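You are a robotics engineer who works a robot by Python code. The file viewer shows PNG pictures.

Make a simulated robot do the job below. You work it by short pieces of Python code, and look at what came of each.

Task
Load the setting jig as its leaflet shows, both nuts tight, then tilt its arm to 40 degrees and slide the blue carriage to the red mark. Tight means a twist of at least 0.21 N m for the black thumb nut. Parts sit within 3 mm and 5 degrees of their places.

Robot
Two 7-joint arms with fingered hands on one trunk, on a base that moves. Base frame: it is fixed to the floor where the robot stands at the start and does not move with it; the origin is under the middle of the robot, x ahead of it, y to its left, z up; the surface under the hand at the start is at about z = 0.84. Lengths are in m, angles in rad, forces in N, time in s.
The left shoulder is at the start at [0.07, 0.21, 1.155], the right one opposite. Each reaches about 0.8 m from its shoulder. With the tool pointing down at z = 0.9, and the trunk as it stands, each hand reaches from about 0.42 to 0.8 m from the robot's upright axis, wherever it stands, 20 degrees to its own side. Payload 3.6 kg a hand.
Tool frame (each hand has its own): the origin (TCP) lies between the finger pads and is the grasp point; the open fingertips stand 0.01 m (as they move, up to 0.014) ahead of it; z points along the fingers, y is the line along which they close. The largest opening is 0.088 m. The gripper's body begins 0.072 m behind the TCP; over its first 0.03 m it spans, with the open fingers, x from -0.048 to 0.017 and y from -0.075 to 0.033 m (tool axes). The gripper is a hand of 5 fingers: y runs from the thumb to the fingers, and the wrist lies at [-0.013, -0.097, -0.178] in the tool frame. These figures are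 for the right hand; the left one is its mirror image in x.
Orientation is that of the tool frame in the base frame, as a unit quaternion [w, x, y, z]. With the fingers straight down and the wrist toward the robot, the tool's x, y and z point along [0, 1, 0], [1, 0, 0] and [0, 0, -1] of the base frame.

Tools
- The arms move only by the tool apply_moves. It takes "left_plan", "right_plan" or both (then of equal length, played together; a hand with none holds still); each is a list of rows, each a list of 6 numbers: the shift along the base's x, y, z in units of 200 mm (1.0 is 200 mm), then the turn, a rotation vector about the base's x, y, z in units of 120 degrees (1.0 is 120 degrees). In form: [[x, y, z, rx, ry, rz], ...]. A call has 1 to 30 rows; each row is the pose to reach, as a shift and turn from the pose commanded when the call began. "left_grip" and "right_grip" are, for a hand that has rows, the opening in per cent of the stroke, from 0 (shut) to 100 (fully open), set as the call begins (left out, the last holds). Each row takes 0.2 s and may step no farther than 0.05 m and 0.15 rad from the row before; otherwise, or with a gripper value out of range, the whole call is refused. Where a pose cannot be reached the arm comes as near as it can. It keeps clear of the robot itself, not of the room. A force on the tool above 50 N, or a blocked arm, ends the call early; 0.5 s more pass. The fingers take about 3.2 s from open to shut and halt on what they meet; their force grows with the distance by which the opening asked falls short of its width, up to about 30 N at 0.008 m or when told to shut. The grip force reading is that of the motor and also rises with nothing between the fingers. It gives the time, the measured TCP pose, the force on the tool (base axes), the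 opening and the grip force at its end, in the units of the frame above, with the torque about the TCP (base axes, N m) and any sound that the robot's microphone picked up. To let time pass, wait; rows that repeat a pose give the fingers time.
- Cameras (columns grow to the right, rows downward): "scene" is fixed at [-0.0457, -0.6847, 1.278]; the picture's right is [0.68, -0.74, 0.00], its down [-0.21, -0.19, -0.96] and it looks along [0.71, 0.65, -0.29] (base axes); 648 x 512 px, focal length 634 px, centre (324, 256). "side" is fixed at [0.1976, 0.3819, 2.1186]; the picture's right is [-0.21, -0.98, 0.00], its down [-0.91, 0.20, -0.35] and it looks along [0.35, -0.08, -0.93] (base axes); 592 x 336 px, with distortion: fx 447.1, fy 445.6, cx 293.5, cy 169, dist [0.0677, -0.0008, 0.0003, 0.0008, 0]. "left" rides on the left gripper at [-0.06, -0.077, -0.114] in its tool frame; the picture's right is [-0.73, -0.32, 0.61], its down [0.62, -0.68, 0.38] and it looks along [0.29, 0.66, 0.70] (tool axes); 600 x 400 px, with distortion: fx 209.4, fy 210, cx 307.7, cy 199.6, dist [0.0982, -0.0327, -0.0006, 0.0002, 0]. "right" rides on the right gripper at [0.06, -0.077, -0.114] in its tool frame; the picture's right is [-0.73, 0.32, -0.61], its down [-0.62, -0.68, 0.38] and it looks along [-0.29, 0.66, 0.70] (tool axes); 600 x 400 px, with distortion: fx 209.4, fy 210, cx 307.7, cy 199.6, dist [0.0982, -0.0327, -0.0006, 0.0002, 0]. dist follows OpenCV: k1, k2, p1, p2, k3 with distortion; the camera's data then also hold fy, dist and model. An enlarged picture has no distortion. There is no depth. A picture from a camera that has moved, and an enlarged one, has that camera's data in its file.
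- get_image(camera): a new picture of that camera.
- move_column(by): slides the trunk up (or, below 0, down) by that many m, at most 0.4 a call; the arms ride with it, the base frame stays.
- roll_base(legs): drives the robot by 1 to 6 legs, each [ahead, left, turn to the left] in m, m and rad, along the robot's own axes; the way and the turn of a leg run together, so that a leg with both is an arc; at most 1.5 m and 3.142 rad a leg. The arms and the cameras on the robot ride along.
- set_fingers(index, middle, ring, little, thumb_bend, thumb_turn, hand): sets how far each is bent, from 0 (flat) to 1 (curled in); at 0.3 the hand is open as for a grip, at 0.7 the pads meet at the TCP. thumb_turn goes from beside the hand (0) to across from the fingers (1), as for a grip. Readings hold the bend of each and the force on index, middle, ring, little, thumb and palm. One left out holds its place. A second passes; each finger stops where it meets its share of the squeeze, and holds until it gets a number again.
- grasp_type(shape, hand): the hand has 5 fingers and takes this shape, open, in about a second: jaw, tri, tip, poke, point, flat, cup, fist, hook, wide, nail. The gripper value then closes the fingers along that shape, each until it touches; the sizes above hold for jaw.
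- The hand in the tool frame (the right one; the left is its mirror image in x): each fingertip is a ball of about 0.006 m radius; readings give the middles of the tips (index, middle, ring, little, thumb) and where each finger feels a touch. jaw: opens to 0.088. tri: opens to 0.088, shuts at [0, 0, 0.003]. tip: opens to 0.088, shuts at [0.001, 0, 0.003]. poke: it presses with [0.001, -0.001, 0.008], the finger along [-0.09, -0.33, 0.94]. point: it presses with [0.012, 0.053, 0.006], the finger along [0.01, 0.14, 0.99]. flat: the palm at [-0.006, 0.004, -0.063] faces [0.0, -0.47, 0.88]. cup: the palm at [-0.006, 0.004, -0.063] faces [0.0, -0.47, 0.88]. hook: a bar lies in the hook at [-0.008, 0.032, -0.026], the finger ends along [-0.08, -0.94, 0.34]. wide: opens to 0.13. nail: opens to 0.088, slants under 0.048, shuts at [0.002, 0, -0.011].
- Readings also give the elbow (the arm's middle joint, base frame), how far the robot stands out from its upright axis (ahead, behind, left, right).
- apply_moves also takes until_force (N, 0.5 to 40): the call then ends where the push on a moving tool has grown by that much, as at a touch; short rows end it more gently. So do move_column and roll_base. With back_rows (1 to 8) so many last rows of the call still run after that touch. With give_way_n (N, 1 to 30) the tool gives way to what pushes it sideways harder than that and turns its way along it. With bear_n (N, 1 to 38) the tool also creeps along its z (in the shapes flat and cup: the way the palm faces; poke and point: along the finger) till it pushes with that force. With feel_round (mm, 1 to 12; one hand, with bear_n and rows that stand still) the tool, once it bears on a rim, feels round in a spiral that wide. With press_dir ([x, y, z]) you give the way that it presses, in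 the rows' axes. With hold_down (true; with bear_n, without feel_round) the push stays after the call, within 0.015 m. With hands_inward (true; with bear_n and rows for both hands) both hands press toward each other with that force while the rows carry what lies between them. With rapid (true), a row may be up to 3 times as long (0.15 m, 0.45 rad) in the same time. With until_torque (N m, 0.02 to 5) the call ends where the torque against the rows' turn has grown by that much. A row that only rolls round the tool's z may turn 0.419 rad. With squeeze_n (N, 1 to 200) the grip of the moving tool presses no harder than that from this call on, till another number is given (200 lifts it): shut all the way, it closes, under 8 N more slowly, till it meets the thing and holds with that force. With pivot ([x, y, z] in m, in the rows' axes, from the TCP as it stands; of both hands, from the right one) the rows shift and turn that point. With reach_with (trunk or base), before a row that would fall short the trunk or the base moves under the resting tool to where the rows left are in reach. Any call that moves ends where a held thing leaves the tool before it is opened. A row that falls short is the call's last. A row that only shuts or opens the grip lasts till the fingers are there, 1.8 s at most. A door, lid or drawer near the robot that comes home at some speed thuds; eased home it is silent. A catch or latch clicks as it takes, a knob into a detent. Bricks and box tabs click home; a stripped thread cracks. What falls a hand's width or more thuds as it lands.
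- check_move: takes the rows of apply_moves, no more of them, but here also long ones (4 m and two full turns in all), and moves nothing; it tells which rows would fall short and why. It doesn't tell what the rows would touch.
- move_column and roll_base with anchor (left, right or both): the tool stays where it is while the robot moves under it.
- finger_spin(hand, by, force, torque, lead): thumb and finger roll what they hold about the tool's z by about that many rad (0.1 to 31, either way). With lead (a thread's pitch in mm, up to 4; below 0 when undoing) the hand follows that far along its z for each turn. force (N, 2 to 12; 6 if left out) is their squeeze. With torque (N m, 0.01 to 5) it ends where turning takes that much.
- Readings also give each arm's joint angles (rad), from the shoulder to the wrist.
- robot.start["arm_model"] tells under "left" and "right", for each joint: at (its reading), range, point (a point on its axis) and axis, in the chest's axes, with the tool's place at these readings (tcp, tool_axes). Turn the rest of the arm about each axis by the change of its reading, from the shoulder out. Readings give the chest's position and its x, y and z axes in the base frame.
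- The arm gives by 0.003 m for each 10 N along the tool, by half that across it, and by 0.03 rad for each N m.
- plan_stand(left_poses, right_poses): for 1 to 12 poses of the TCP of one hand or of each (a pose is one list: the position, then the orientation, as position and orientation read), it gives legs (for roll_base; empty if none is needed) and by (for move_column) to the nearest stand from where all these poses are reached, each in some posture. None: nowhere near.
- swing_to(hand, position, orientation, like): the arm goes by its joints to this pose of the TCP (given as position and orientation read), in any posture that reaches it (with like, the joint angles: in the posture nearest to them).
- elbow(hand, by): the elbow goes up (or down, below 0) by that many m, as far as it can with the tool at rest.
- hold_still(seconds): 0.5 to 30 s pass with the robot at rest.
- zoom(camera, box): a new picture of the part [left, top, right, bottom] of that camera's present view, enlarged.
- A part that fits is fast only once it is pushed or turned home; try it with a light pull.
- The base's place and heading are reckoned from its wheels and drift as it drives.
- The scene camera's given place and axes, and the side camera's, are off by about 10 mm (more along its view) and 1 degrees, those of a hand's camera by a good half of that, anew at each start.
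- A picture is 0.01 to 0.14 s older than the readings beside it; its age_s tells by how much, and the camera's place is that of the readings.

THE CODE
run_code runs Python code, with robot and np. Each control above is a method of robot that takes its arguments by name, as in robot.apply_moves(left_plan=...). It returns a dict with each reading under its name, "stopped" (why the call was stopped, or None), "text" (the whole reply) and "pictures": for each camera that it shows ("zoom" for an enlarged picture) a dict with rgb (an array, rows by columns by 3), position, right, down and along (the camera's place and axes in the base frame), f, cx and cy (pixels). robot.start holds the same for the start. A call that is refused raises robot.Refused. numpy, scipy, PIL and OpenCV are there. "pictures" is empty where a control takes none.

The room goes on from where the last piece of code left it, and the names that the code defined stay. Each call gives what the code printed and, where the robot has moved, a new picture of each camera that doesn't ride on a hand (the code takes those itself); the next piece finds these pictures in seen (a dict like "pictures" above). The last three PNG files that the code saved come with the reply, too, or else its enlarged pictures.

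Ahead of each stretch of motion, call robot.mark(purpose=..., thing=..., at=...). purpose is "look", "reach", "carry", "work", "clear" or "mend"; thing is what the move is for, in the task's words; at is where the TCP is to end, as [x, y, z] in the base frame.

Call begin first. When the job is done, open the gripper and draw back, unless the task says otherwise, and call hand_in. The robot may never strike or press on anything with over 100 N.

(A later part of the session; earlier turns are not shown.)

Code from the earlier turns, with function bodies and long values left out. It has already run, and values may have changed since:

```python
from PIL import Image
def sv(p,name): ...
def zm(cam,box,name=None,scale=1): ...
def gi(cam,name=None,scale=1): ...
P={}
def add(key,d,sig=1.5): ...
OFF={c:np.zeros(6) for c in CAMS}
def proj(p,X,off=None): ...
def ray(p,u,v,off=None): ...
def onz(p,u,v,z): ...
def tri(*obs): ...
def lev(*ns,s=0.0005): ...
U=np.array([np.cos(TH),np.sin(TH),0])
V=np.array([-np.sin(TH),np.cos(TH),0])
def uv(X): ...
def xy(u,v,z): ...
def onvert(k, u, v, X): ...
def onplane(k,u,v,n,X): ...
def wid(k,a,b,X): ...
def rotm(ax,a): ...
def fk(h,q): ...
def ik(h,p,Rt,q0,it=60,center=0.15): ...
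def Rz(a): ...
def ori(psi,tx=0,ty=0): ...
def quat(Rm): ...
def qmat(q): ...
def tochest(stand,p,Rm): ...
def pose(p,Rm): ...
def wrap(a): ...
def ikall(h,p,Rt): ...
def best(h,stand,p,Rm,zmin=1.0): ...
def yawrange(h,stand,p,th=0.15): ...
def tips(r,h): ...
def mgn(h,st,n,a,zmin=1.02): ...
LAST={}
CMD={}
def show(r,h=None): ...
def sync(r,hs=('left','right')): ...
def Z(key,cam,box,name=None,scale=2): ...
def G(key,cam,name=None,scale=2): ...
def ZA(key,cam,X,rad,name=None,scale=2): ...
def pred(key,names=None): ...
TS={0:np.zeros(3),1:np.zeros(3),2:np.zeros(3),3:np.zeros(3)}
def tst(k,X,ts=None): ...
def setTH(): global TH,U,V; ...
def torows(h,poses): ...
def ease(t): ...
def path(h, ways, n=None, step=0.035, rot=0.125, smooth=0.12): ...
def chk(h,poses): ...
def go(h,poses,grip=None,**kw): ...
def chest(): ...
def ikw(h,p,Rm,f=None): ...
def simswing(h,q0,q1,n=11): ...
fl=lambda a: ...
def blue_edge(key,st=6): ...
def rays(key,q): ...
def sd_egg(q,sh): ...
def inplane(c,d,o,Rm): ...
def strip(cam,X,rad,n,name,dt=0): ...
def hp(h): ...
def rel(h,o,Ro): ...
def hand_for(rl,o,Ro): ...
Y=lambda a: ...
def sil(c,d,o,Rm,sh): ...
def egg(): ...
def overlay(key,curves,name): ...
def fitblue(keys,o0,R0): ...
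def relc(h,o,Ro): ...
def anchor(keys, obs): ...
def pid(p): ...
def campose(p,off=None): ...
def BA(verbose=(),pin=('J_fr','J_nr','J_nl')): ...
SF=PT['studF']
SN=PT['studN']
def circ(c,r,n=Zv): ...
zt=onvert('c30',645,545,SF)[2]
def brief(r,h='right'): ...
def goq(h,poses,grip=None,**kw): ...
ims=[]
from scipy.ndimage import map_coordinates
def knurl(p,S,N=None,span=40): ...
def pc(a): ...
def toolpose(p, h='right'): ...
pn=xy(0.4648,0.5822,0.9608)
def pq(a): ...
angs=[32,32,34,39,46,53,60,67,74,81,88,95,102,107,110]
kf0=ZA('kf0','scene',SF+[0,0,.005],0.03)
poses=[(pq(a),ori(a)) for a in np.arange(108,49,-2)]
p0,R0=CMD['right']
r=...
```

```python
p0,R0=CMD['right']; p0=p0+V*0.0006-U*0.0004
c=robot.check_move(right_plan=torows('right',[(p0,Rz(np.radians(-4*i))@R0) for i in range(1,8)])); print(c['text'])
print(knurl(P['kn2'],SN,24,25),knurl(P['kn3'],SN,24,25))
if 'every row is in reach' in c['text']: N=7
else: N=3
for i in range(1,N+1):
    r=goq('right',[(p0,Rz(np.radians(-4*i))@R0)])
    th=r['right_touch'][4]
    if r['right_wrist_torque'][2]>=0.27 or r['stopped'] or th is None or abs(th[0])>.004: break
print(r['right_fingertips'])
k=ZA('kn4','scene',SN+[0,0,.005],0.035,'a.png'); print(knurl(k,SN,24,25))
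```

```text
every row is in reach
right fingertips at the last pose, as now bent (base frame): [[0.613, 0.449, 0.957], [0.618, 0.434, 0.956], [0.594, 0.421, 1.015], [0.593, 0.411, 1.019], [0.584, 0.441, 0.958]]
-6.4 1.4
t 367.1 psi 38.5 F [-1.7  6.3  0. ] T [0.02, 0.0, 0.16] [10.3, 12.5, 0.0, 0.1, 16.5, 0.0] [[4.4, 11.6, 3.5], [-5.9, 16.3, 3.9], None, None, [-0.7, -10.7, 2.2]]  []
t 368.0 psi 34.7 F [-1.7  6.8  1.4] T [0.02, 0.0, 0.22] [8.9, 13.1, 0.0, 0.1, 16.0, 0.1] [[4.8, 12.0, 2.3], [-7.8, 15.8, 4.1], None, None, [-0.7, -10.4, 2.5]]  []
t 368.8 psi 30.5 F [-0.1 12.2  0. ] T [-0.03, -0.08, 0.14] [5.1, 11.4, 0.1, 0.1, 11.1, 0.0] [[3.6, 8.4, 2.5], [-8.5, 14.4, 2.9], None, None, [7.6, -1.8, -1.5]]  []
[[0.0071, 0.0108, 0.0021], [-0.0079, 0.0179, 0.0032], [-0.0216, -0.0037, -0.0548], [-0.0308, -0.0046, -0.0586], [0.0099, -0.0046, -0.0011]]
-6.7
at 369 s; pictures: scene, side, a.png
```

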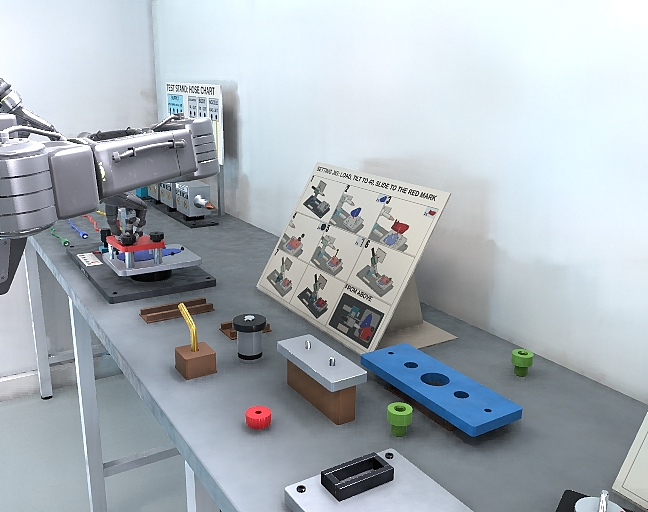

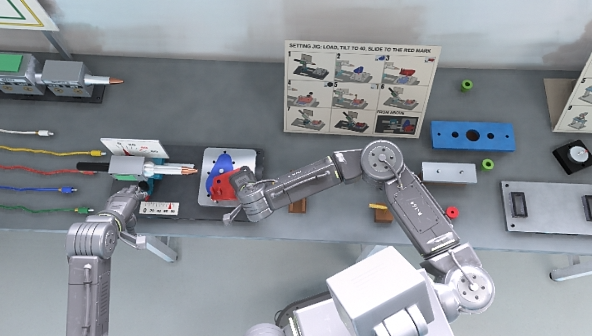

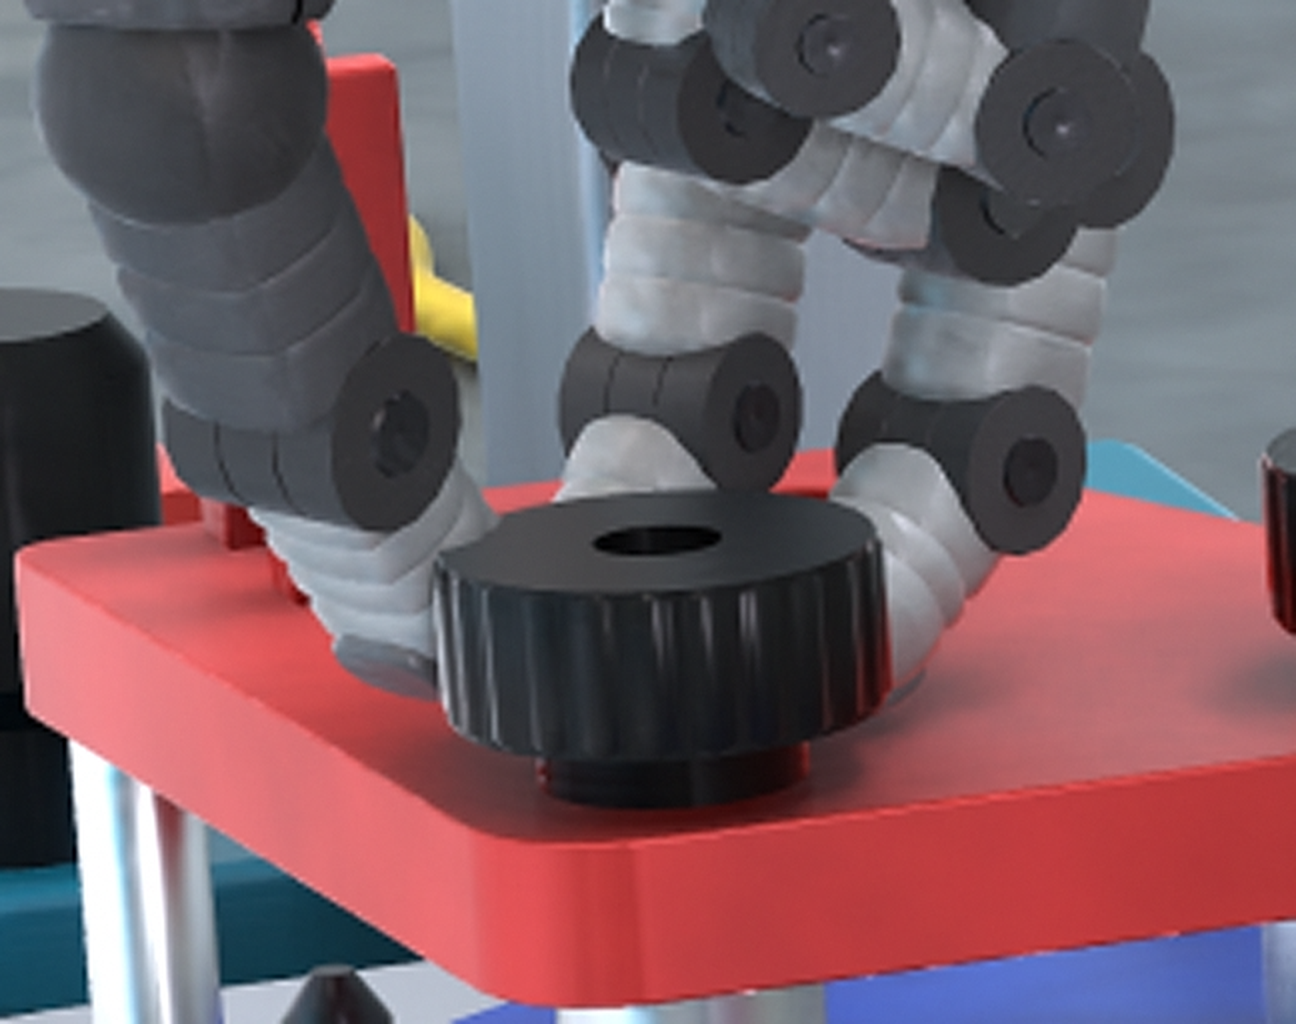

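```python
robot.mark(purpose='mend',thing='black thumb nut (near)',at=list(map(float,pn)))
p0,R0=CMD['right']; print(uv(p0),uv(np.array(LAST['right_position'])))
pn2=xy(0.4644,0.5826,0.9610)
angs=[31,31,31,33,38,45,52,59,66,73,80,85]
fs=[0,.2,.5,.8,1,1,1,1,1,1,1,1]
r=go('right',[((1-f)*p0+f*pn2,ori(a)) for a,f in zip(angs,fs)],grip=40)
def nutoff(S,key='hz',png='c.png'):
    k=ZA(key,'right',S+[0,0,.003],0.035,png)
    return proj(k,np.r_[S[:2],zt])
print(nutoff(SN)); k=ZA('kn5','scene',SN+[0,0,.005],0.035,'a.png'); print(knurl(k,SN,24,25)); print(proj(k,tips(r,'right')))
print(r['right_fingertips'])
```

```text
[0.4603 0.5864 0.9592] [0.4601 0.5898 0.9598]
t 372.2 stopped: None
right uvz [0.4655 0.5803 0.9621] psi 84.7 z [-0.0016 -0.0042 -1.    ] F [-0.4  0.5  0.9] T [-0.02  0.03 -0.01] gap 0.037 gf 0.2 [0.1, 0.1, 0.0, 0.1, 0.1, 0.0]
  q [1.576, 0.094, -1.641, 1.513, 1.353, -0.888, 0.384]
  | right joints allow a turn about the tool's z of: [1.571, -1.222]
  err mm [ 1.1 -2.3  1.1]
[599.1594 401.6012]
-5.0
[[ 525.1329  551.9271]
 [ 725.5063  551.0526]
 [ 971.2873  -68.5483]
 [1100.1827 -160.3594]
 [ 747.736   702.7369]]
[[0.0066, 0.0243, 0.0021], [-0.0071, 0.0246, 0.0035], [-0.0212, -0.0062, -0.0461], [-0.03, -0.0077, -0.0521], [0.0006, -0.0249, 0.002]]
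at 372 s; pictures: scene, side, c.png, a.png
```

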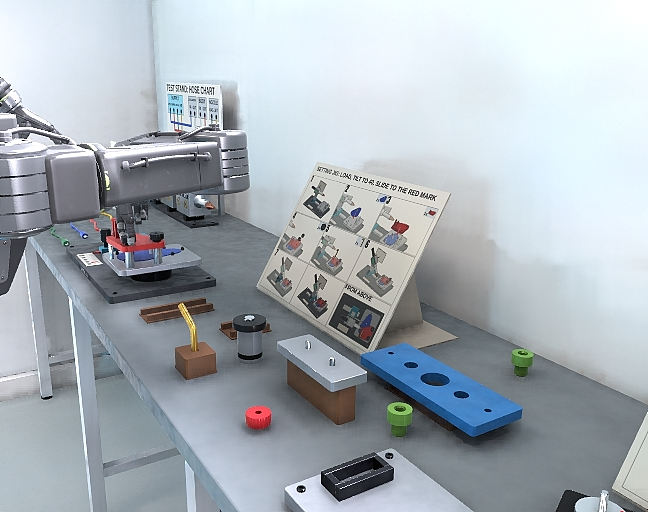

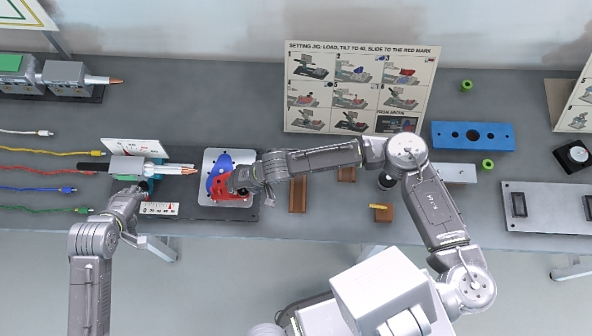

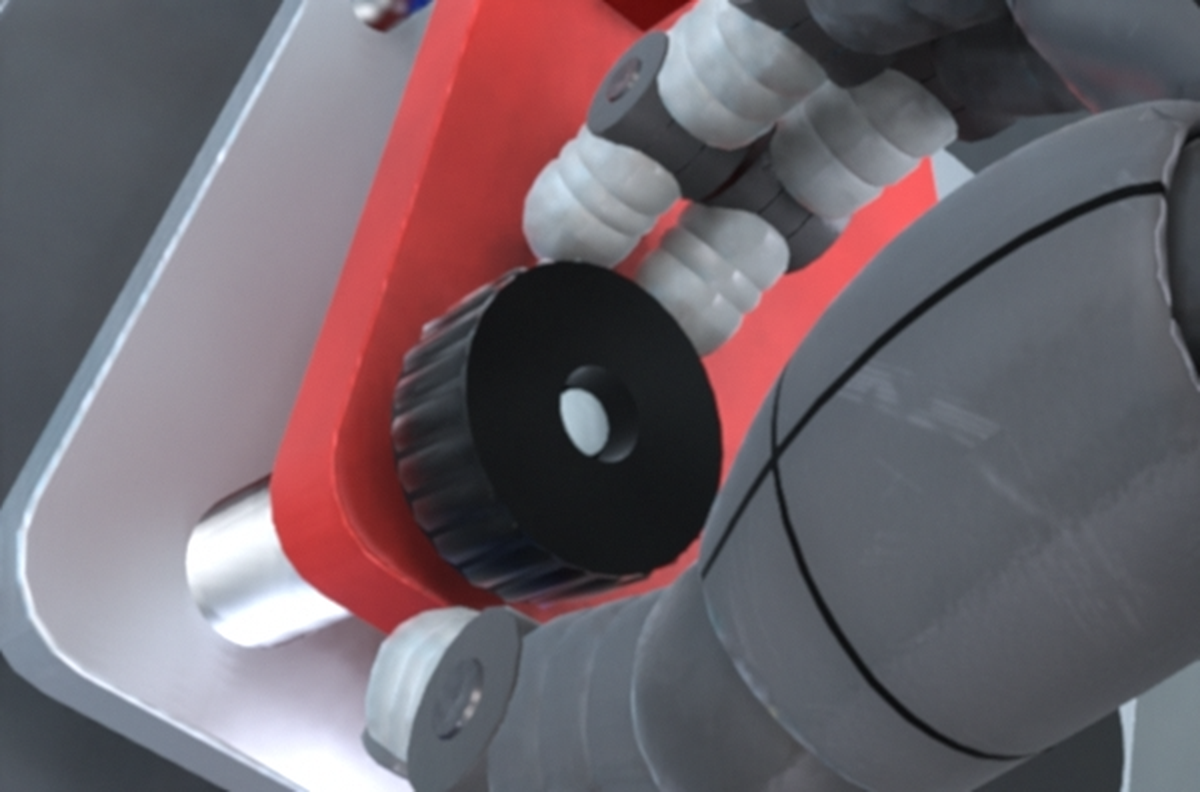

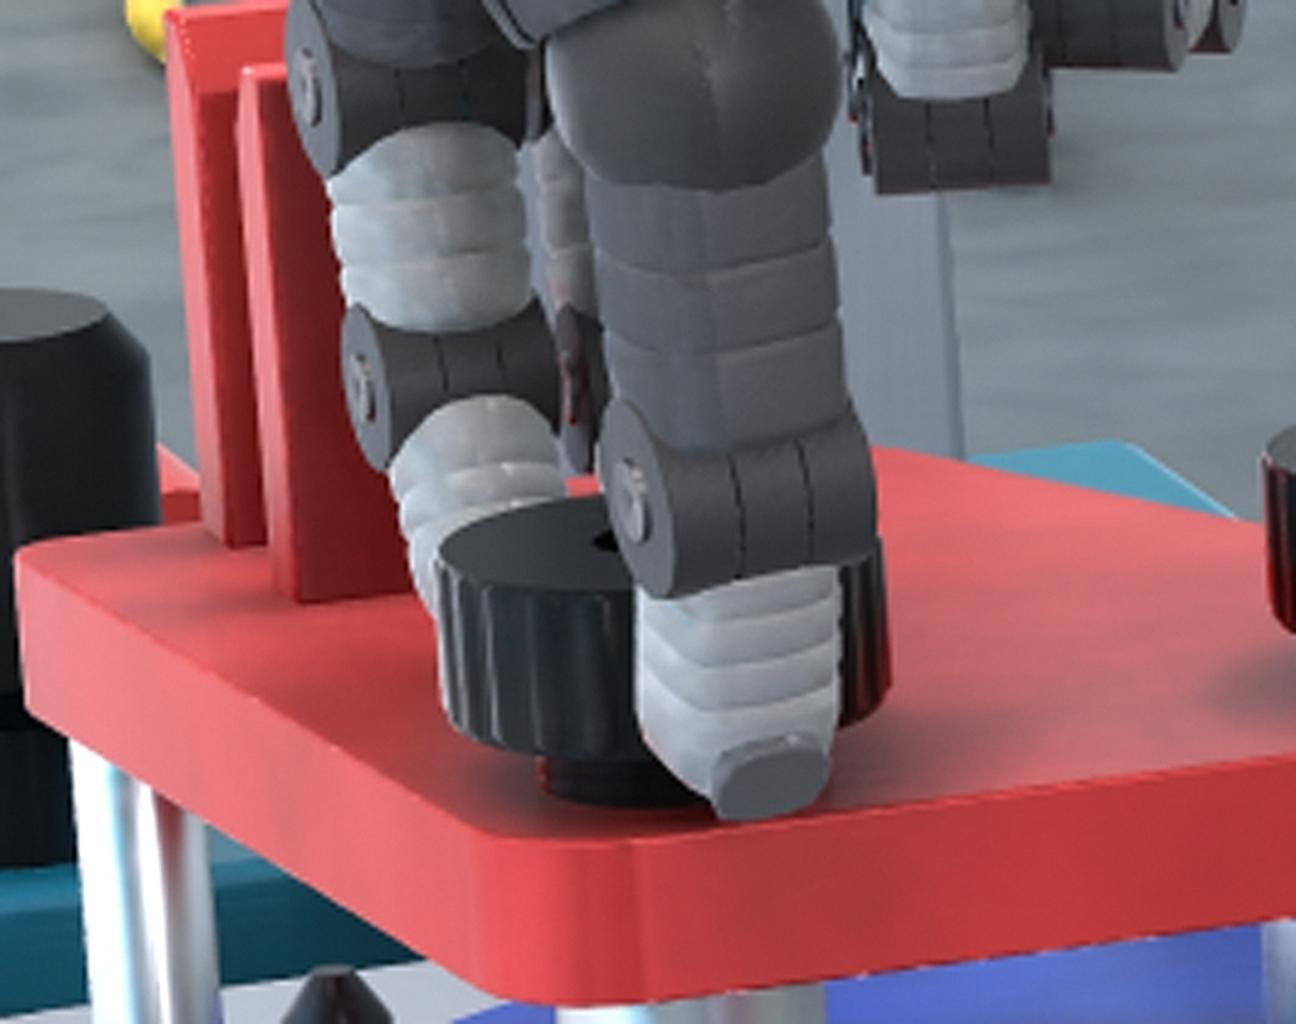

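```python
k=P['hz']
A=np.array([[-.73,.32,-.61],[-.62,-.68,.38],[-.29,.66,.70]]).T; u_,_,vt=np.linalg.svd(A); MR=u_@vt
X=onz('hz',600,414,zt); print(uv(X))
for nm,Rt in (('spec',k['_R']@MR.T),('read',qmat(LAST['right_orientation'])),('cmd',CMD['right'][1])):
    t=np.array(k['position'])-Rt@[.06,-.077,-.114]; print(nm,uv(t),'nut in tool',(Rt.T@(X-t)*1000).round(1))
print(OFF['right'],TS)
print(proj(k,tips(LAST,'right')))
```

```text
[0.4651 0.5817 0.9655]
spec [0.465  0.5795 0.9618] nut in tool [ 0.1  2.2 -3.6]
read [0.4651 0.5792 0.9617] nut in tool [ 0.3  2.6 -3.8]
cmd [0.4649 0.58   0.9621] nut in tool [-0.1  1.7 -3.4]
[ 0.0022  0.002  -0.0102  0.0028  0.0049 -0.0106] {0: array([ 0.0026,  0.0031, -0.0012]), 1: array([0., 0., 0.]), 2: array([0., 0., 0.]), 3: array([0., 0., 0.])}
[[ 598.1237  214.0884]
 [ 687.4393  300.0789]
 [1134.5293  508.4236]
 [1277.8654  575.5548]
 [ 452.2079  682.2636]]
at 372 s; pictures: none, as the robot has not moved
```

```python
pn3=pn2+V*0.0014+[0,0,-.001]
robot.mark(purpose='work',thing='black thumb nut (near)',at=list(map(float,pn3)))
r=goq('right',[(pn3,ori(85))]*5,grip=0,squeeze_n=23)
a=85
while a>56:
    a-=4
    r=goq('right',[(pn3,ori(a))])
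    th=r['right_touch'][4]
    if r['right_wrist_torque'][2]>=0.28 or r['stopped'] or th is None or abs(th[0])>.0045: break
print(r['right_fingertips'],uv(np.array(r['right_position'])))
k=ZA('kn6','scene',SN+[0,0,.005],0.035,'a.png');
```

```text
t 373.7 psi 84.7 F [0.1 0.1 0. ] T [0.02, 0.01, -0.04] [6.7, 7.3, 0.0, 0.0, 14.4, 0.0] [[5.8, 14.6, 3.2], [-6.0, 13.7, 3.6], None, None, [-0.1, -12.4, 2.1]]  []
t 374.5 psi 81.1 F [-1.3 -1.3 -0.6] T [-0.03, -0.03, 0.04] [6.8, 7.1, 0.1, 0.1, 15.2, 0.1] [[6.1, 14.4, 2.9], [-5.9, 14.0, 3.6], None, None, [-1.9, -13.1, 1.9]]  []
t 375.2 psi 76.9 F [-2.3 -0.9 -0.5] T [0.05, -0.04, 0.07] [9.1, 7.8, 0.1, 0.1, 17.7, 0.0] [[6.2, 14.4, 3.1], [-5.7, 13.8, 2.4], None, None, [0.4, -13.6, 2.3]]  []
t 376.0 psi 72.9 F [-0.2  1.2  0. ] T [0.02, -0.01, 0.08] [9.9, 10.0, 0.0, 0.0, 20.1, 0.1] [[7.1, 12.3, 3.1], [-5.6, 14.2, 4.0], None, None, [-1.0, -13.2, 2.3]]  []
t 376.7 psi 69.0 F [-1.7  2.2  0.3] T [0.04, -0.02, 0.08] [11.3, 10.1, 0.0, 0.0, 19.8, 0.0] [[6.9, 12.4, 2.8], [-5.6, 13.9, 4.1], None, None, [0.7, -13.9, 2.4]]  []
t 377.5 psi 65.2 F [-1.4  0.6  0.2] T [0.03, 0.0, 0.13] [13.6, 9.8, 0.0, 0.0, 22.2, 0.0] [[5.9, 14.1, 3.4], [-7.1, 14.2, 3.1], None, None, [0.0, -13.4, 2.0]]  []
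t 378.2 psi 61.1 F [-0.3  1.4 -0.4] T [0.03, 0.0, 0.12] [13.3, 11.2, 0.0, 0.0, 21.9, 0.0] [[5.9, 13.6, 2.9], [-7.5, 14.7, 4.2], None, None, [-0.2, -13.3, 1.7]]  []
t 378.9 psi 57.0 F [-0.5 -0.4  0.1] T [0.03, -0.02, 0.15] [12.7, 10.1, 0.0, 0.1, 22.3, 0.1] [[6.1, 13.8, 2.4], [-7.0, 13.3, 3.1], None, None, [-0.9, -13.3, 2.0]]  []
t 379.6 psi 53.2 F [-0.1  1.1  0. ] T [0.02, 0.0, 0.2] [13.7, 10.1, 0.0, 0.0, 21.3, 0.0] [[6.2, 14.6, 3.1], [-7.0, 13.7, 3.9], None, None, [-1.0, -13.2, 1.4]]  []
[[0.0075, 0.0163, 0.0035], [-0.0076, 0.0172, 0.0028], [-0.0209, -0.0047, -0.0541], [-0.0306, -0.0059, -0.0587], [-0.0007, -0.0162, 0.0024]] [0.4646 0.5826 0.9596]
at 380 s; pictures: scene, side, a.png
```

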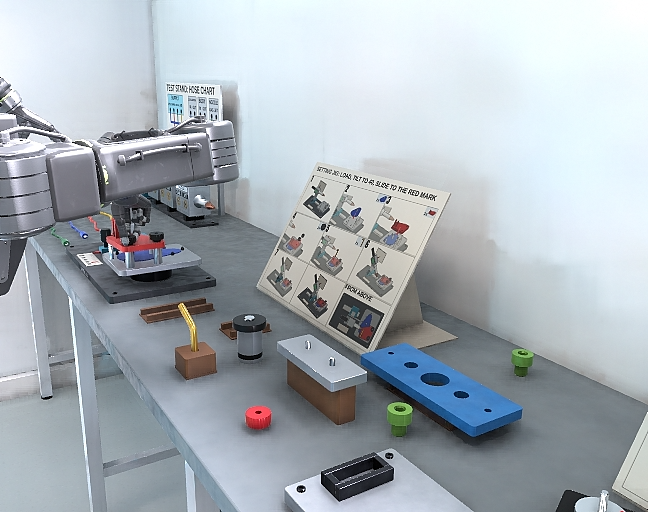

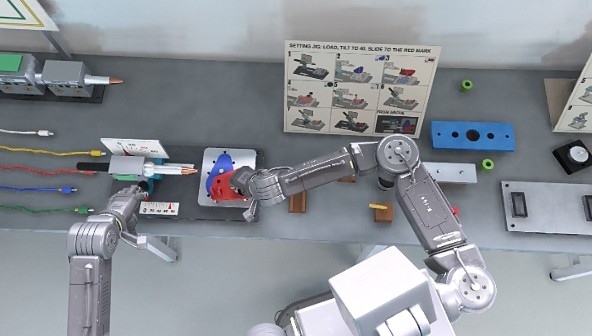

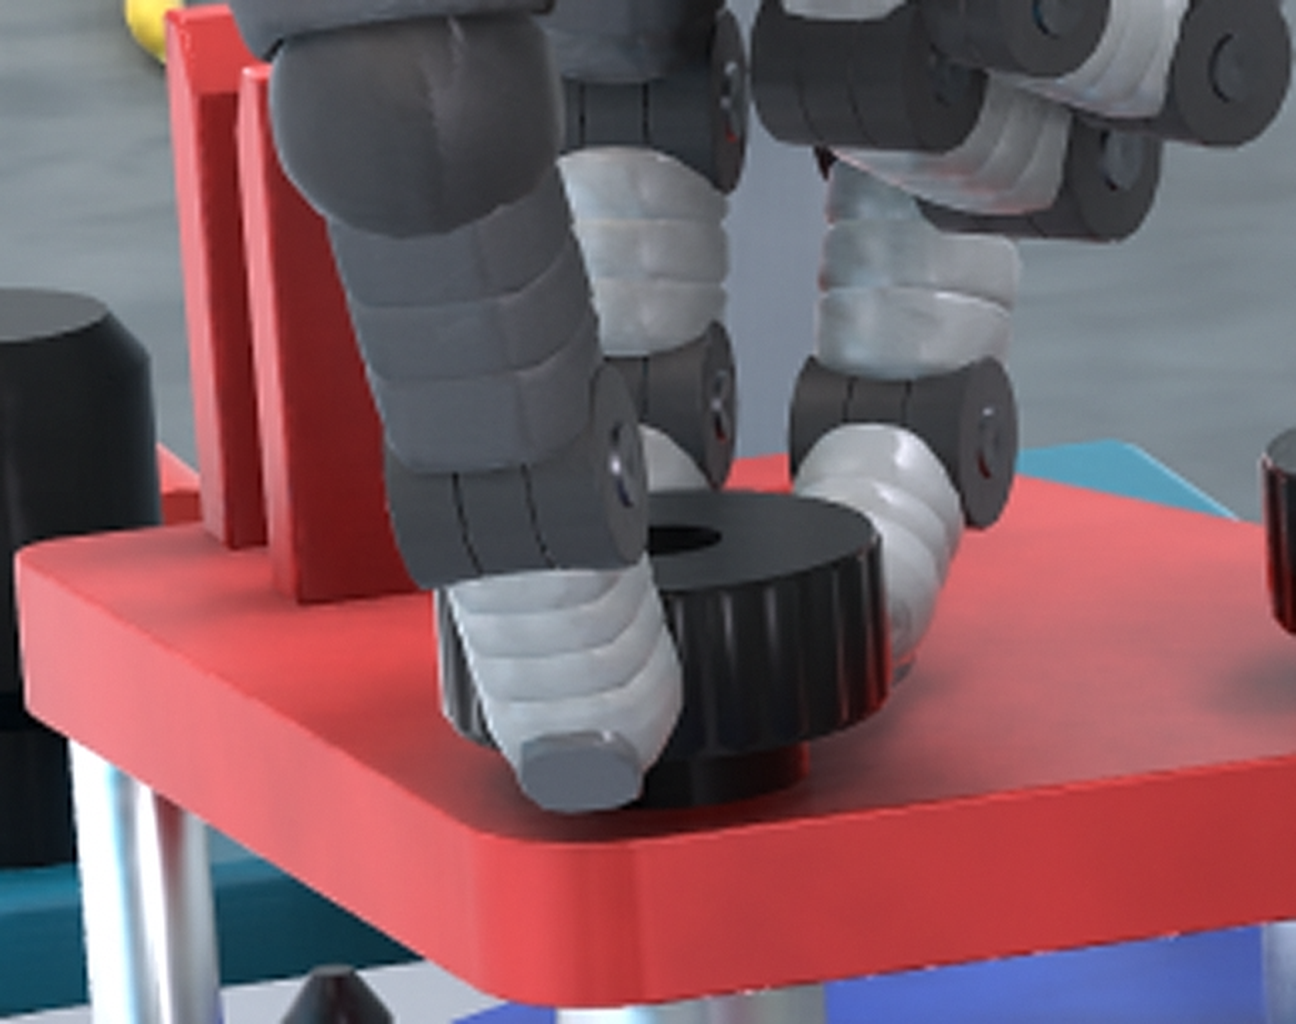

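```python
Ts=[0.2]
while a>26:
    a-=4
    r=goq('right',[(pn3,ori(a))])
    th=r['right_touch'][4]; Ts.append(r['right_wrist_torque'][2])
    if np.mean(Ts[-2:])>=0.27 or Ts[-1]>=.3 or r['stopped'] or th is None or abs(th[0])>.0045: break
print(r['right_fingertips'],uv(np.array(r['right_position'])))
k=ZA('kn7','scene',SN+[0,0,.005],0.035,'a.png'); print(knurl(k,SN,24,20))
```

```text
t 380.4 psi 49.1 F [-1.9  3.5 -0.1] T [0.02, 0.01, 0.26] [17.4, 10.1, 0.1, 0.1, 21.5, 0.0] [[4.2, 14.4, 2.9], [-7.5, 13.6, 3.2], None, None, [-1.6, -12.8, 2.2]]  []
t 381.0 psi 45.5 F [-1.4  4.6  0.8] T [0.06, -0.02, 0.25] [17.3, 9.8, 0.0, 0.0, 21.9, 0.0] [[4.9, 14.8, 3.4], [-7.8, 13.9, 3.4], None, None, [-1.1, -13.6, 1.7]]  []
t 381.7 psi 41.0 F [-0.7  2.5  1. ] T [0.01, -0.07, 0.22] [14.5, 8.8, 0.0, 0.1, 22.8, 0.0] [[4.5, 13.9, 3.2], [-6.0, 13.3, 2.5], None, None, [-1.3, -12.6, 1.2]]  []
t 382.6 psi 37.3 F [ 0.9  1.1 -1.1] T [0.02, -0.04, 0.23] [15.6, 8.0, 0.1, 0.0, 21.9, 0.0] [[5.0, 14.0, 2.9], [-5.7, 12.9, 2.2], None, None, [-0.7, -13.0, 2.3]]  []
t 383.3 psi 33.5 F [ 1.7 -0.5  0. ] T [0.01, -0.03, 0.23] [16.3, 7.6, 0.0, 0.1, 22.0, 0.0] [[5.0, 14.9, 3.4], [-5.1, 13.8, 3.4], None, None, [0.0, -12.9, 2.2]]  []
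t 383.9 psi 29.3 F [ 1.8 -1.6  0.9] T [0.04, -0.02, 0.25] [16.2, 8.1, 0.0, 0.0, 23.7, 0.0] [[4.1, 14.7, 3.6], [-6.4, 12.8, 2.8], None, None, [-1.7, -13.1, 1.4]]  []
t 384.6 psi 25.3 F [ 0.6 -0.4 -0.4] T [0.03, 0.0, 0.28] [17.2, 8.3, 0.0, 0.0, 24.2, 0.0] [[4.0, 15.4, 3.6], [-5.2, 12.8, 2.8], None, None, [-2.0, -12.8, 1.8]]  []
[[0.0064, 0.0169, 0.003], [-0.0073, 0.0167, 0.0026], [-0.0209, -0.0047, -0.0541], [-0.0306, -0.0059, -0.0587], [-0.0032, -0.0154, 0.0026]] [0.4664 0.5821 0.9597]
-3.4
at 385 s; pictures: scene, side, a.png
```

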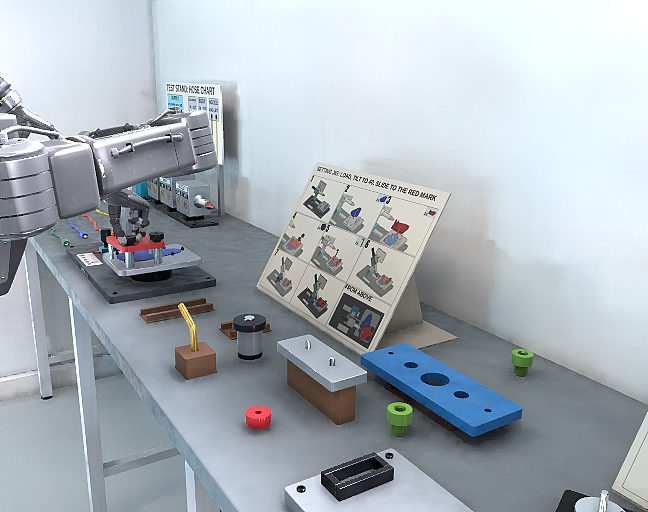

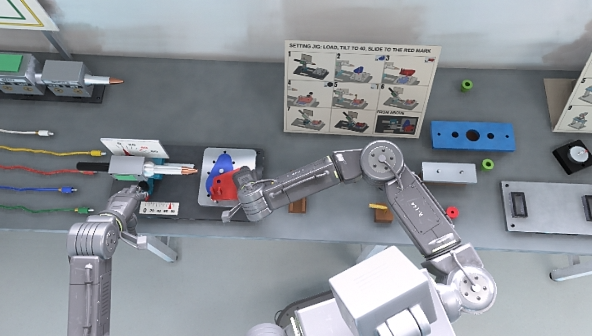

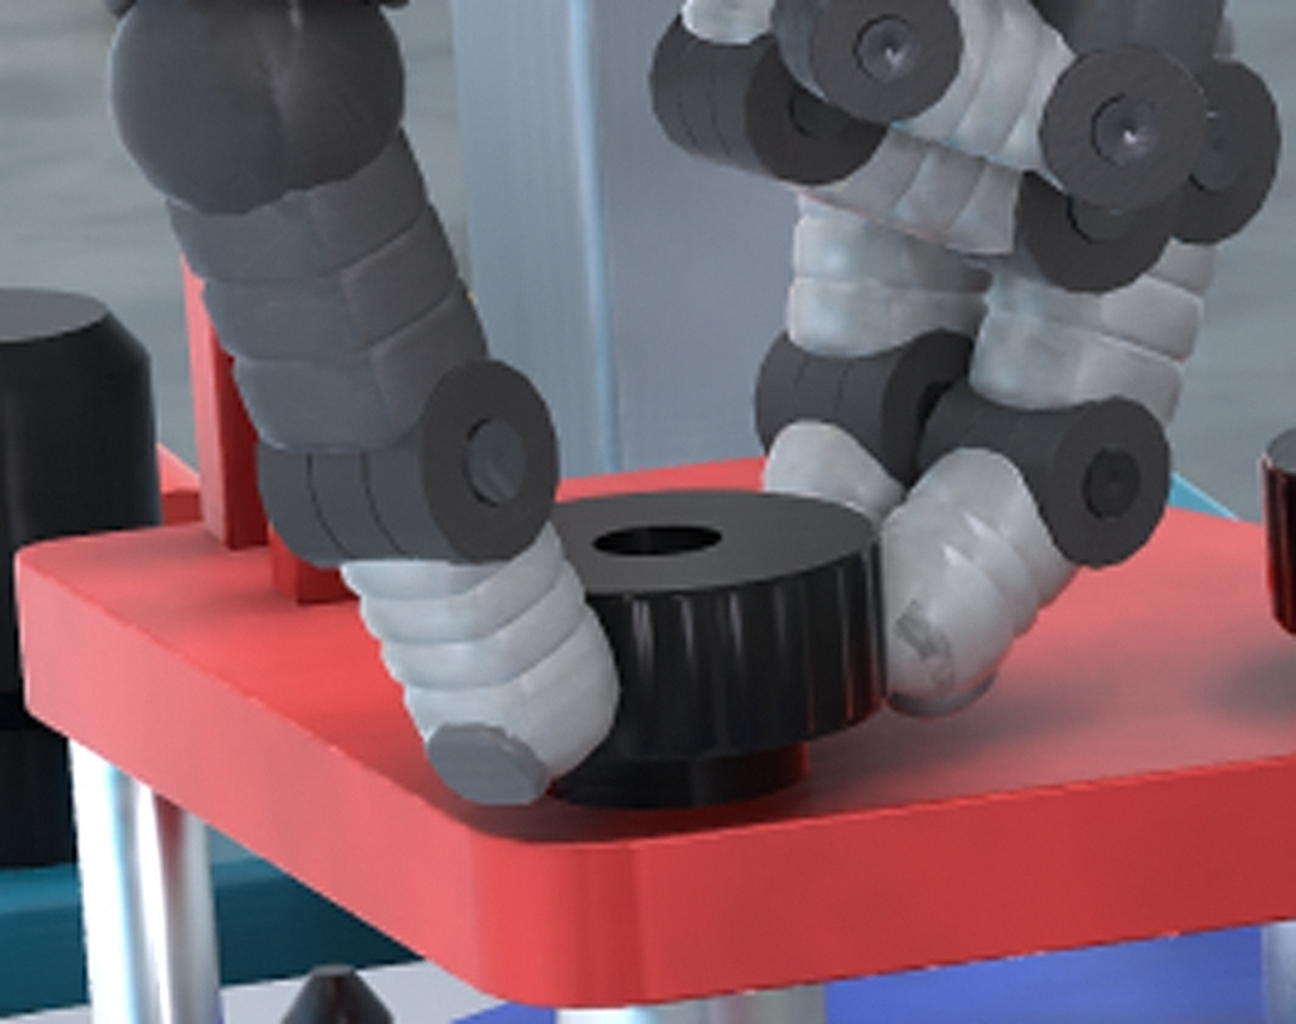

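```python
for a,dx in((21,.0006),(17,.001)):
    r=goq('right',[(pn3+ori(a)[:,0]*dx,ori(a))])
    k=ZA('kn8','scene',SN+[0,0,.005],0.035,'a.png'); print('  knurl',knurl(k,SN,24,20))
    th=r['right_touch'][4]
    if r['right_wrist_torque'][2]>=.31 or r['stopped'] or th is None or abs(th[0])>.0045: break
r=robot.hold_still(seconds=0.5); brief(r)
print(r['right_fingertips'],uv(np.array(r['right_position'])))
k=ZA('kn8','scene',SN+[0,0,.005],0.035,'a.png'); print('  knurl',knurl(k,SN,24,20))
```

```text
t 385.3 psi 21.0 F [ 3.4 -7.8  0.8] T [0.03, -0.01, 0.2] [13.0, 6.0, 0.1, 0.0, 23.0, 0.0] [[4.2, 13.7, 2.4], [-6.0, 10.9, 1.1], None, None, [-1.0, -13.0, 2.2]]  []
  knurl -2.8
t 386.0 psi 17.4 F [ 3.7 -9.4  0.3] T [-0.03, -0.01, 0.22] [13.4, 6.3, 0.0, 0.0, 23.8, 0.0] [[3.9, 14.1, 2.5], [-5.5, 10.7, 2.1], None, None, [-0.7, -12.7, 2.1]]  []
  knurl -4.6
t 386.5 psi 17.1 F [  4.  -10.    0.3] T [-0.02, -0.02, 0.21] [13.5, 6.3, 0.1, 0.0, 23.5, 0.0] [[3.1, 14.2, 2.4], [-6.4, 11.3, 2.4], None, None, [-1.5, -13.5, 1.9]]  []
[[0.0035, 0.0166, 0.0029], [-0.0084, 0.0143, 0.0024], [-0.0209, -0.0047, -0.0541], [-0.0306, -0.0059, -0.0587], [-0.0032, -0.0154, 0.0026]] [0.4669 0.5783 0.9594]
  knurl -4.2
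at 386 s; pictures: scene, side, a.png
```

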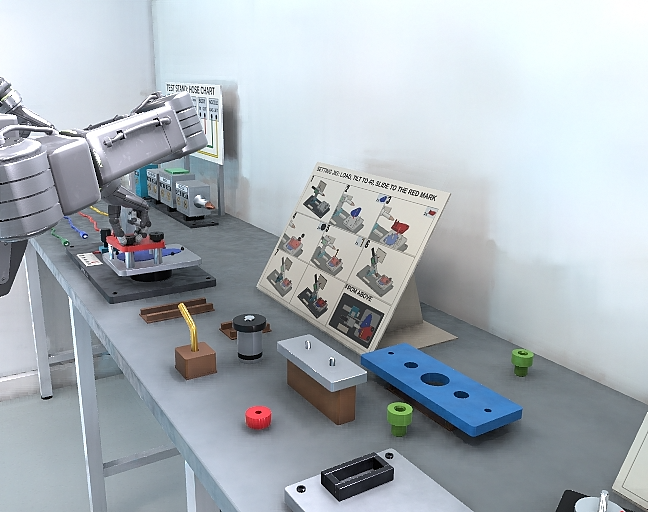

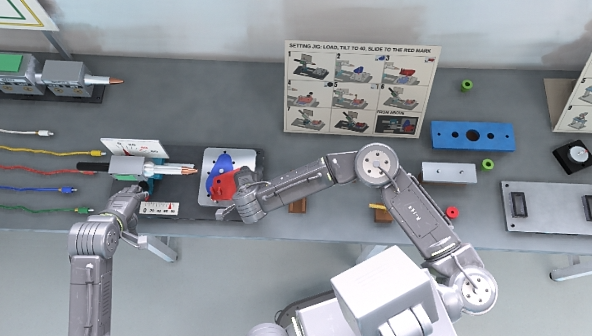

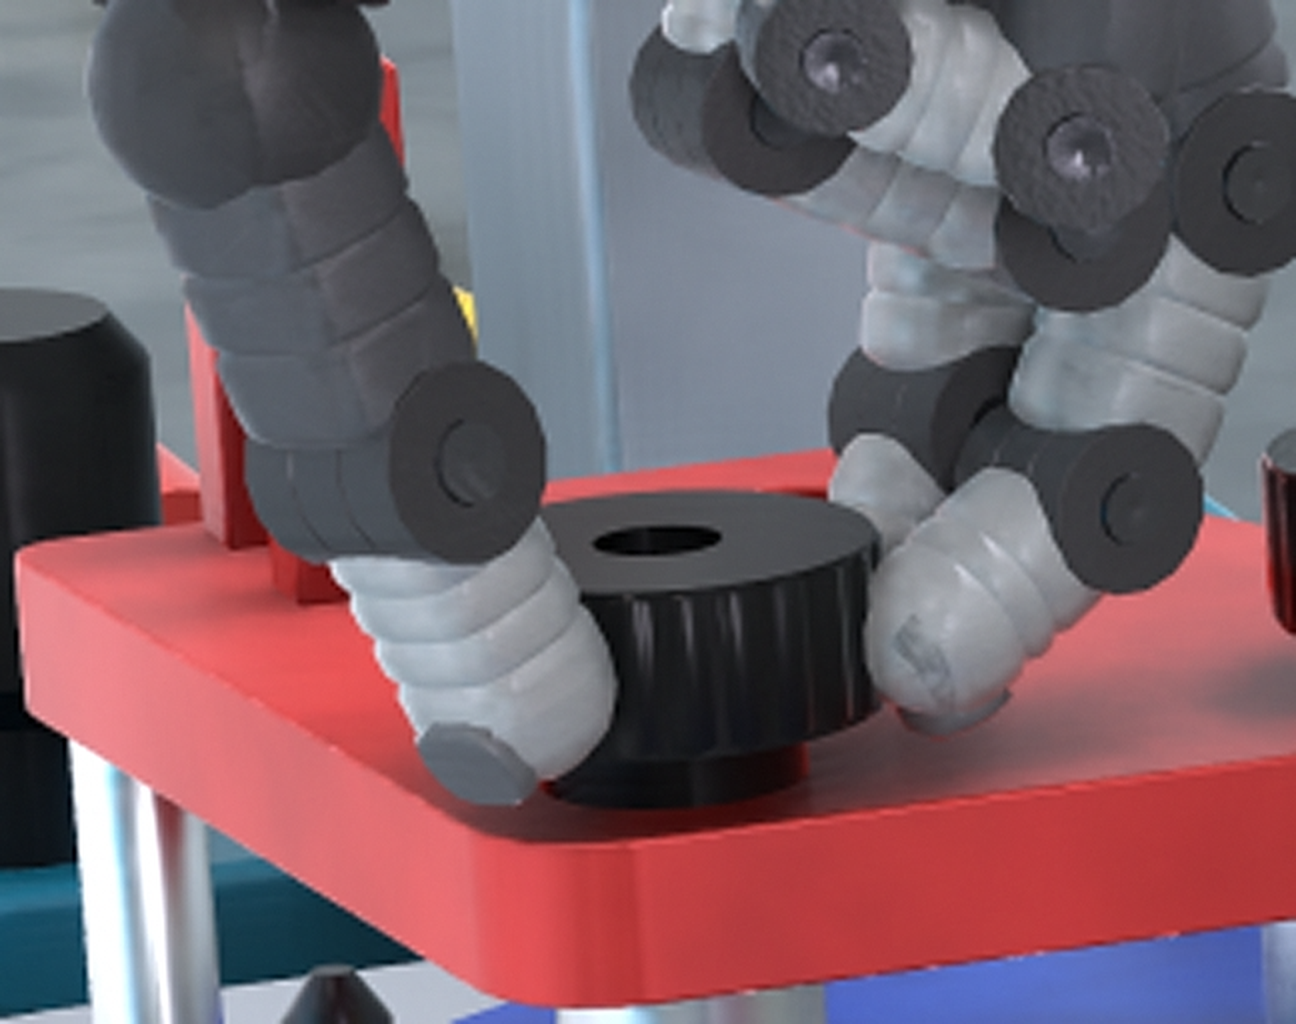

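```python
robot.mark(purpose='clear',thing='black thumb nut (near)',at=list(map(float,pn3+[0,0,.02])))
p0,R0=CMD['right']; p1=p0-V*0.002
r=go('right',[(p1,R0)]*4+[(p1+[0,0,.008],R0),(p1+[0,0,.02],ori(22))],grip=40)
k=ZA('kn9','scene',SN+[0,0,.005],0.035,'a.png'); print('  knurl',knurl(k,SN,24,20))
from scipy.optimize import minimize
from scipy.ndimage import gaussian_filter
def shift(k1,k2,box):
    a=gaussian_filter(P[k1]['rgb'].astype(float)[...,0],1); b=gaussian_filter(P[k2]['rgb'].astype(float)[...,0],1)
    x0,y0,x1,y1=[int(v/2) for v in box]; yy,xx=np.mgrid[y0:y1,x0:x1]; A=a[y0:y1,x0:x1]; A=(A-A.mean())/A.std()
    def f(d):
        B=map_coordinates(b,[yy+d,xx],order=3); return -((B-B.mean())/B.std()*A).mean()
    ds=np.linspace(-4,4,33); v=[f(d) for d in ds]; i=int(np.argmin(v)); i=min(max(i,1),31); c=np.polyfit(ds[i-1:i+2],v[i-1:i+2],2)
    return round(-c[1]/2/c[0]*2/15.3,3)
for kk in ['kn','kn1','kn2','kn3','kn4','kn5','kn6','kn7','kn9']:
    print(kk,'collar',shift('kn8',kk,(650,785,700,825)),'plate',shift('kn8',kk,(850,940,1100,990)),'rim',shift('kn8',kk,(820,715,860,750)))
kf1=ZA('kf1','scene',SF+[0,0,.005],0.03); print('far knurl',knurl(kf1,SF,24))
```

```text
t 388.2 stopped: None
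right uvz [0.4646 0.5814 0.9816] psi 21.8 z [ 0.0009  0.0018 -1.    ] F [-0.7 -0.3 -0.1] T [-0.01  0.03  0.02] gap 0.0356 gf 0.0 [0.0, 0.0, 0.0, 0.0, 0.0, 0.0]
  q [1.796, -0.157, -1.798, 1.489, 1.157, -1.379, 1.714]
  | right joints allow a turn about the tool's z of: [0.349, -2.269]
  err mm [ 0.4 -1.6  1.6]
  knurl 3.5
kn collar -0.065 plate -0.168 rim -0.133
kn1 collar -0.063 plate -0.088 rim -0.633
kn2 collar -0.013 plate -0.017 rim -0.012
kn3 collar 0.0 plate -0.006 rim 0.046
kn4 collar 0.012 plate 0.005 rim 0.075
kn5 collar 0.439 plate -0.058 rim -0.035
kn6 collar 0.015 plate -0.011 rim 0.023
kn7 collar -0.0 plate 0.004 rim 0.037
kn9 collar -0.06 plate -0.067 rim -0.119
far knurl 6.0
at 388 s; pictures: scene, side, a.png
```

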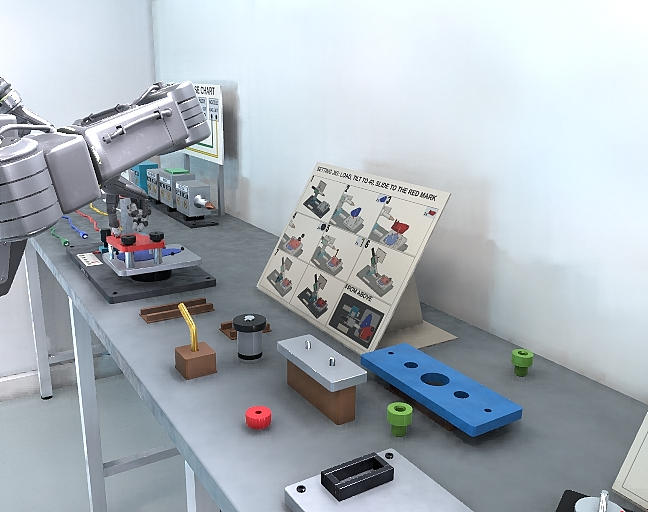

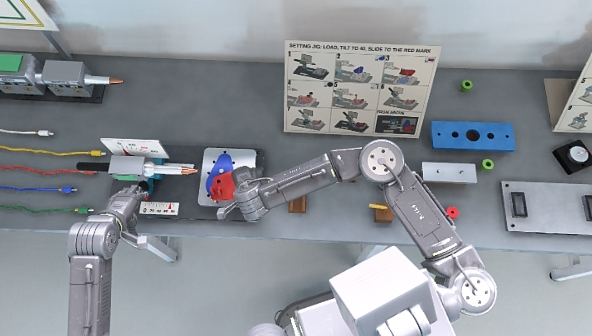

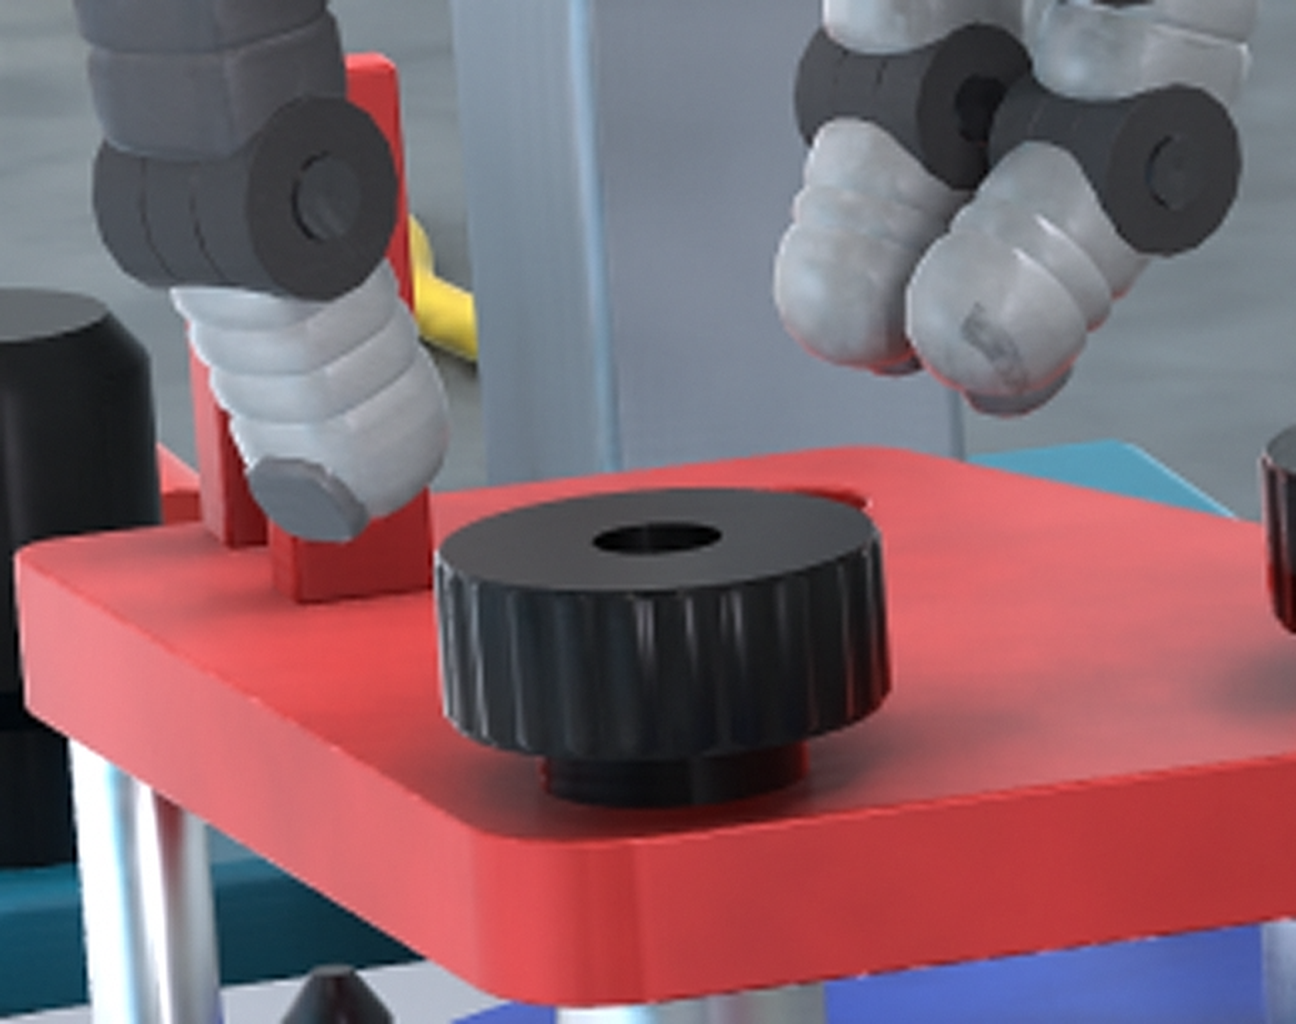

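```python
print(len(ims))
def enh(a,g=3.5): return np.clip(a.astype(float)*g,0,255).astype(np.uint8)
Image.fromarray(np.vstack([np.hstack([enh(P[a]['rgb']) for a in b]) for b in(('r34','r35'),('l34','l35'))])).resize((1500,1000)).save('a.png')
Image.fromarray(np.vstack([np.hstack([enh(P[a]['rgb']) for a in b]) for b in(('s33a','s33'),('s34','s35'))])).resize((1500,850)).save('b.png')
print([(kk,knurl(kk,SF,24)) for kk in('s32','s33a','s33','s34','s35','r32','r33','r34','r35','l34','l35','c30','c31','c32','c35','kB','kA','kf0','kf1')])
print([knurl(dict(P['s34'],rgb=i_),SF,24) for i_ in ims])
def holez(k,S):
    p=P[k] if isinstance(k,str) else k
    im=p['rgb'].astype(float).sum(2); q=proj(p,np.r_[S[:2],zt])/p['scale']-0.5; s=p['f']/np.linalg.norm(campose(p)[0]-S)*0.001
    yy,xx=np.mgrid[:im.shape[0],:im.shape[1]]; rr=np.hypot((xx-q[0])/(6.5*s),(yy-q[1])/(1.9*s))
    bg=np.median(im[(rr>.85)&(rr<1.1)]); lo=np.median(im[rr<.35]); w=np.clip(((bg-im)/(bg-lo)-.2)/.5,0,1)*(rr<.9)
    cx,cy=(w*xx).sum()/w.sum(),(w*yy).sum()/w.sum()
    return round((cx-q[0])/s,3),round(-(cy-q[1])/s,3)
for kk in('c32','c35','kA','kB','kf0','kf1'): print('far',kk,holez(kk,SF))
for kk in('c39','sc','kn','kA','kC','kn2','kn3','kn4','kn7','kn8','kn9'): print('near',kk,holez(kk,SN))
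```

```text
2
[('s32', 5.8), ('s33a', 7.0), ('s33', -4.2), ('s34', -2.1), ('s35', -1.5), ('r32', -7.3), ('r33', -1.0), ('r34', -7.5), ('r35', -7.1), ('l34', -5.2), ('l35', -6.7), ('c30', -3.7), ('c31', 7.4), ('c32', -5.1), ('c35', 2.3), ('kB', 5.5), ('kA', 3.6), ('kf0', -7.1), ('kf1', 6.0)]
[-6.3, 1.8]
far c32 (np.float64(-0.267), np.float64(-0.075))
far c35 (np.float64(1.442), np.float64(-0.43))
far kA (np.float64(-0.021), np.float64(-0.146))
far kB (np.float64(-0.044), np.float64(-0.163))
far kf0 (np.float64(-0.042), np.float64(-0.161))
far kf1 (np.float64(-0.023), np.float64(-0.071))
near c39 (np.float64(-0.104), np.float64(0.008))
near sc (np.float64(-0.213), np.float64(0.231))
near kn (np.float64(-0.092), np.float64(-0.028))
near kA (np.float64(-0.087), np.float64(-0.062))
near kC (np.float64(-0.054), np.float64(-0.029))
near kn2 (np.float64(-0.141), np.float64(-0.15))
near kn3 (np.float64(0.104), np.float64(-0.179))
near kn4 (np.float64(0.24), np.float64(-0.204))
near kn7 (np.float64(-0.146), np.float64(-0.234))
near kn8 (np.float64(-0.154), np.float64(-0.232))
near kn9 (np.float64(-0.161), np.float64(-0.087))
at 388 s; pictures: a.png, b.png
```

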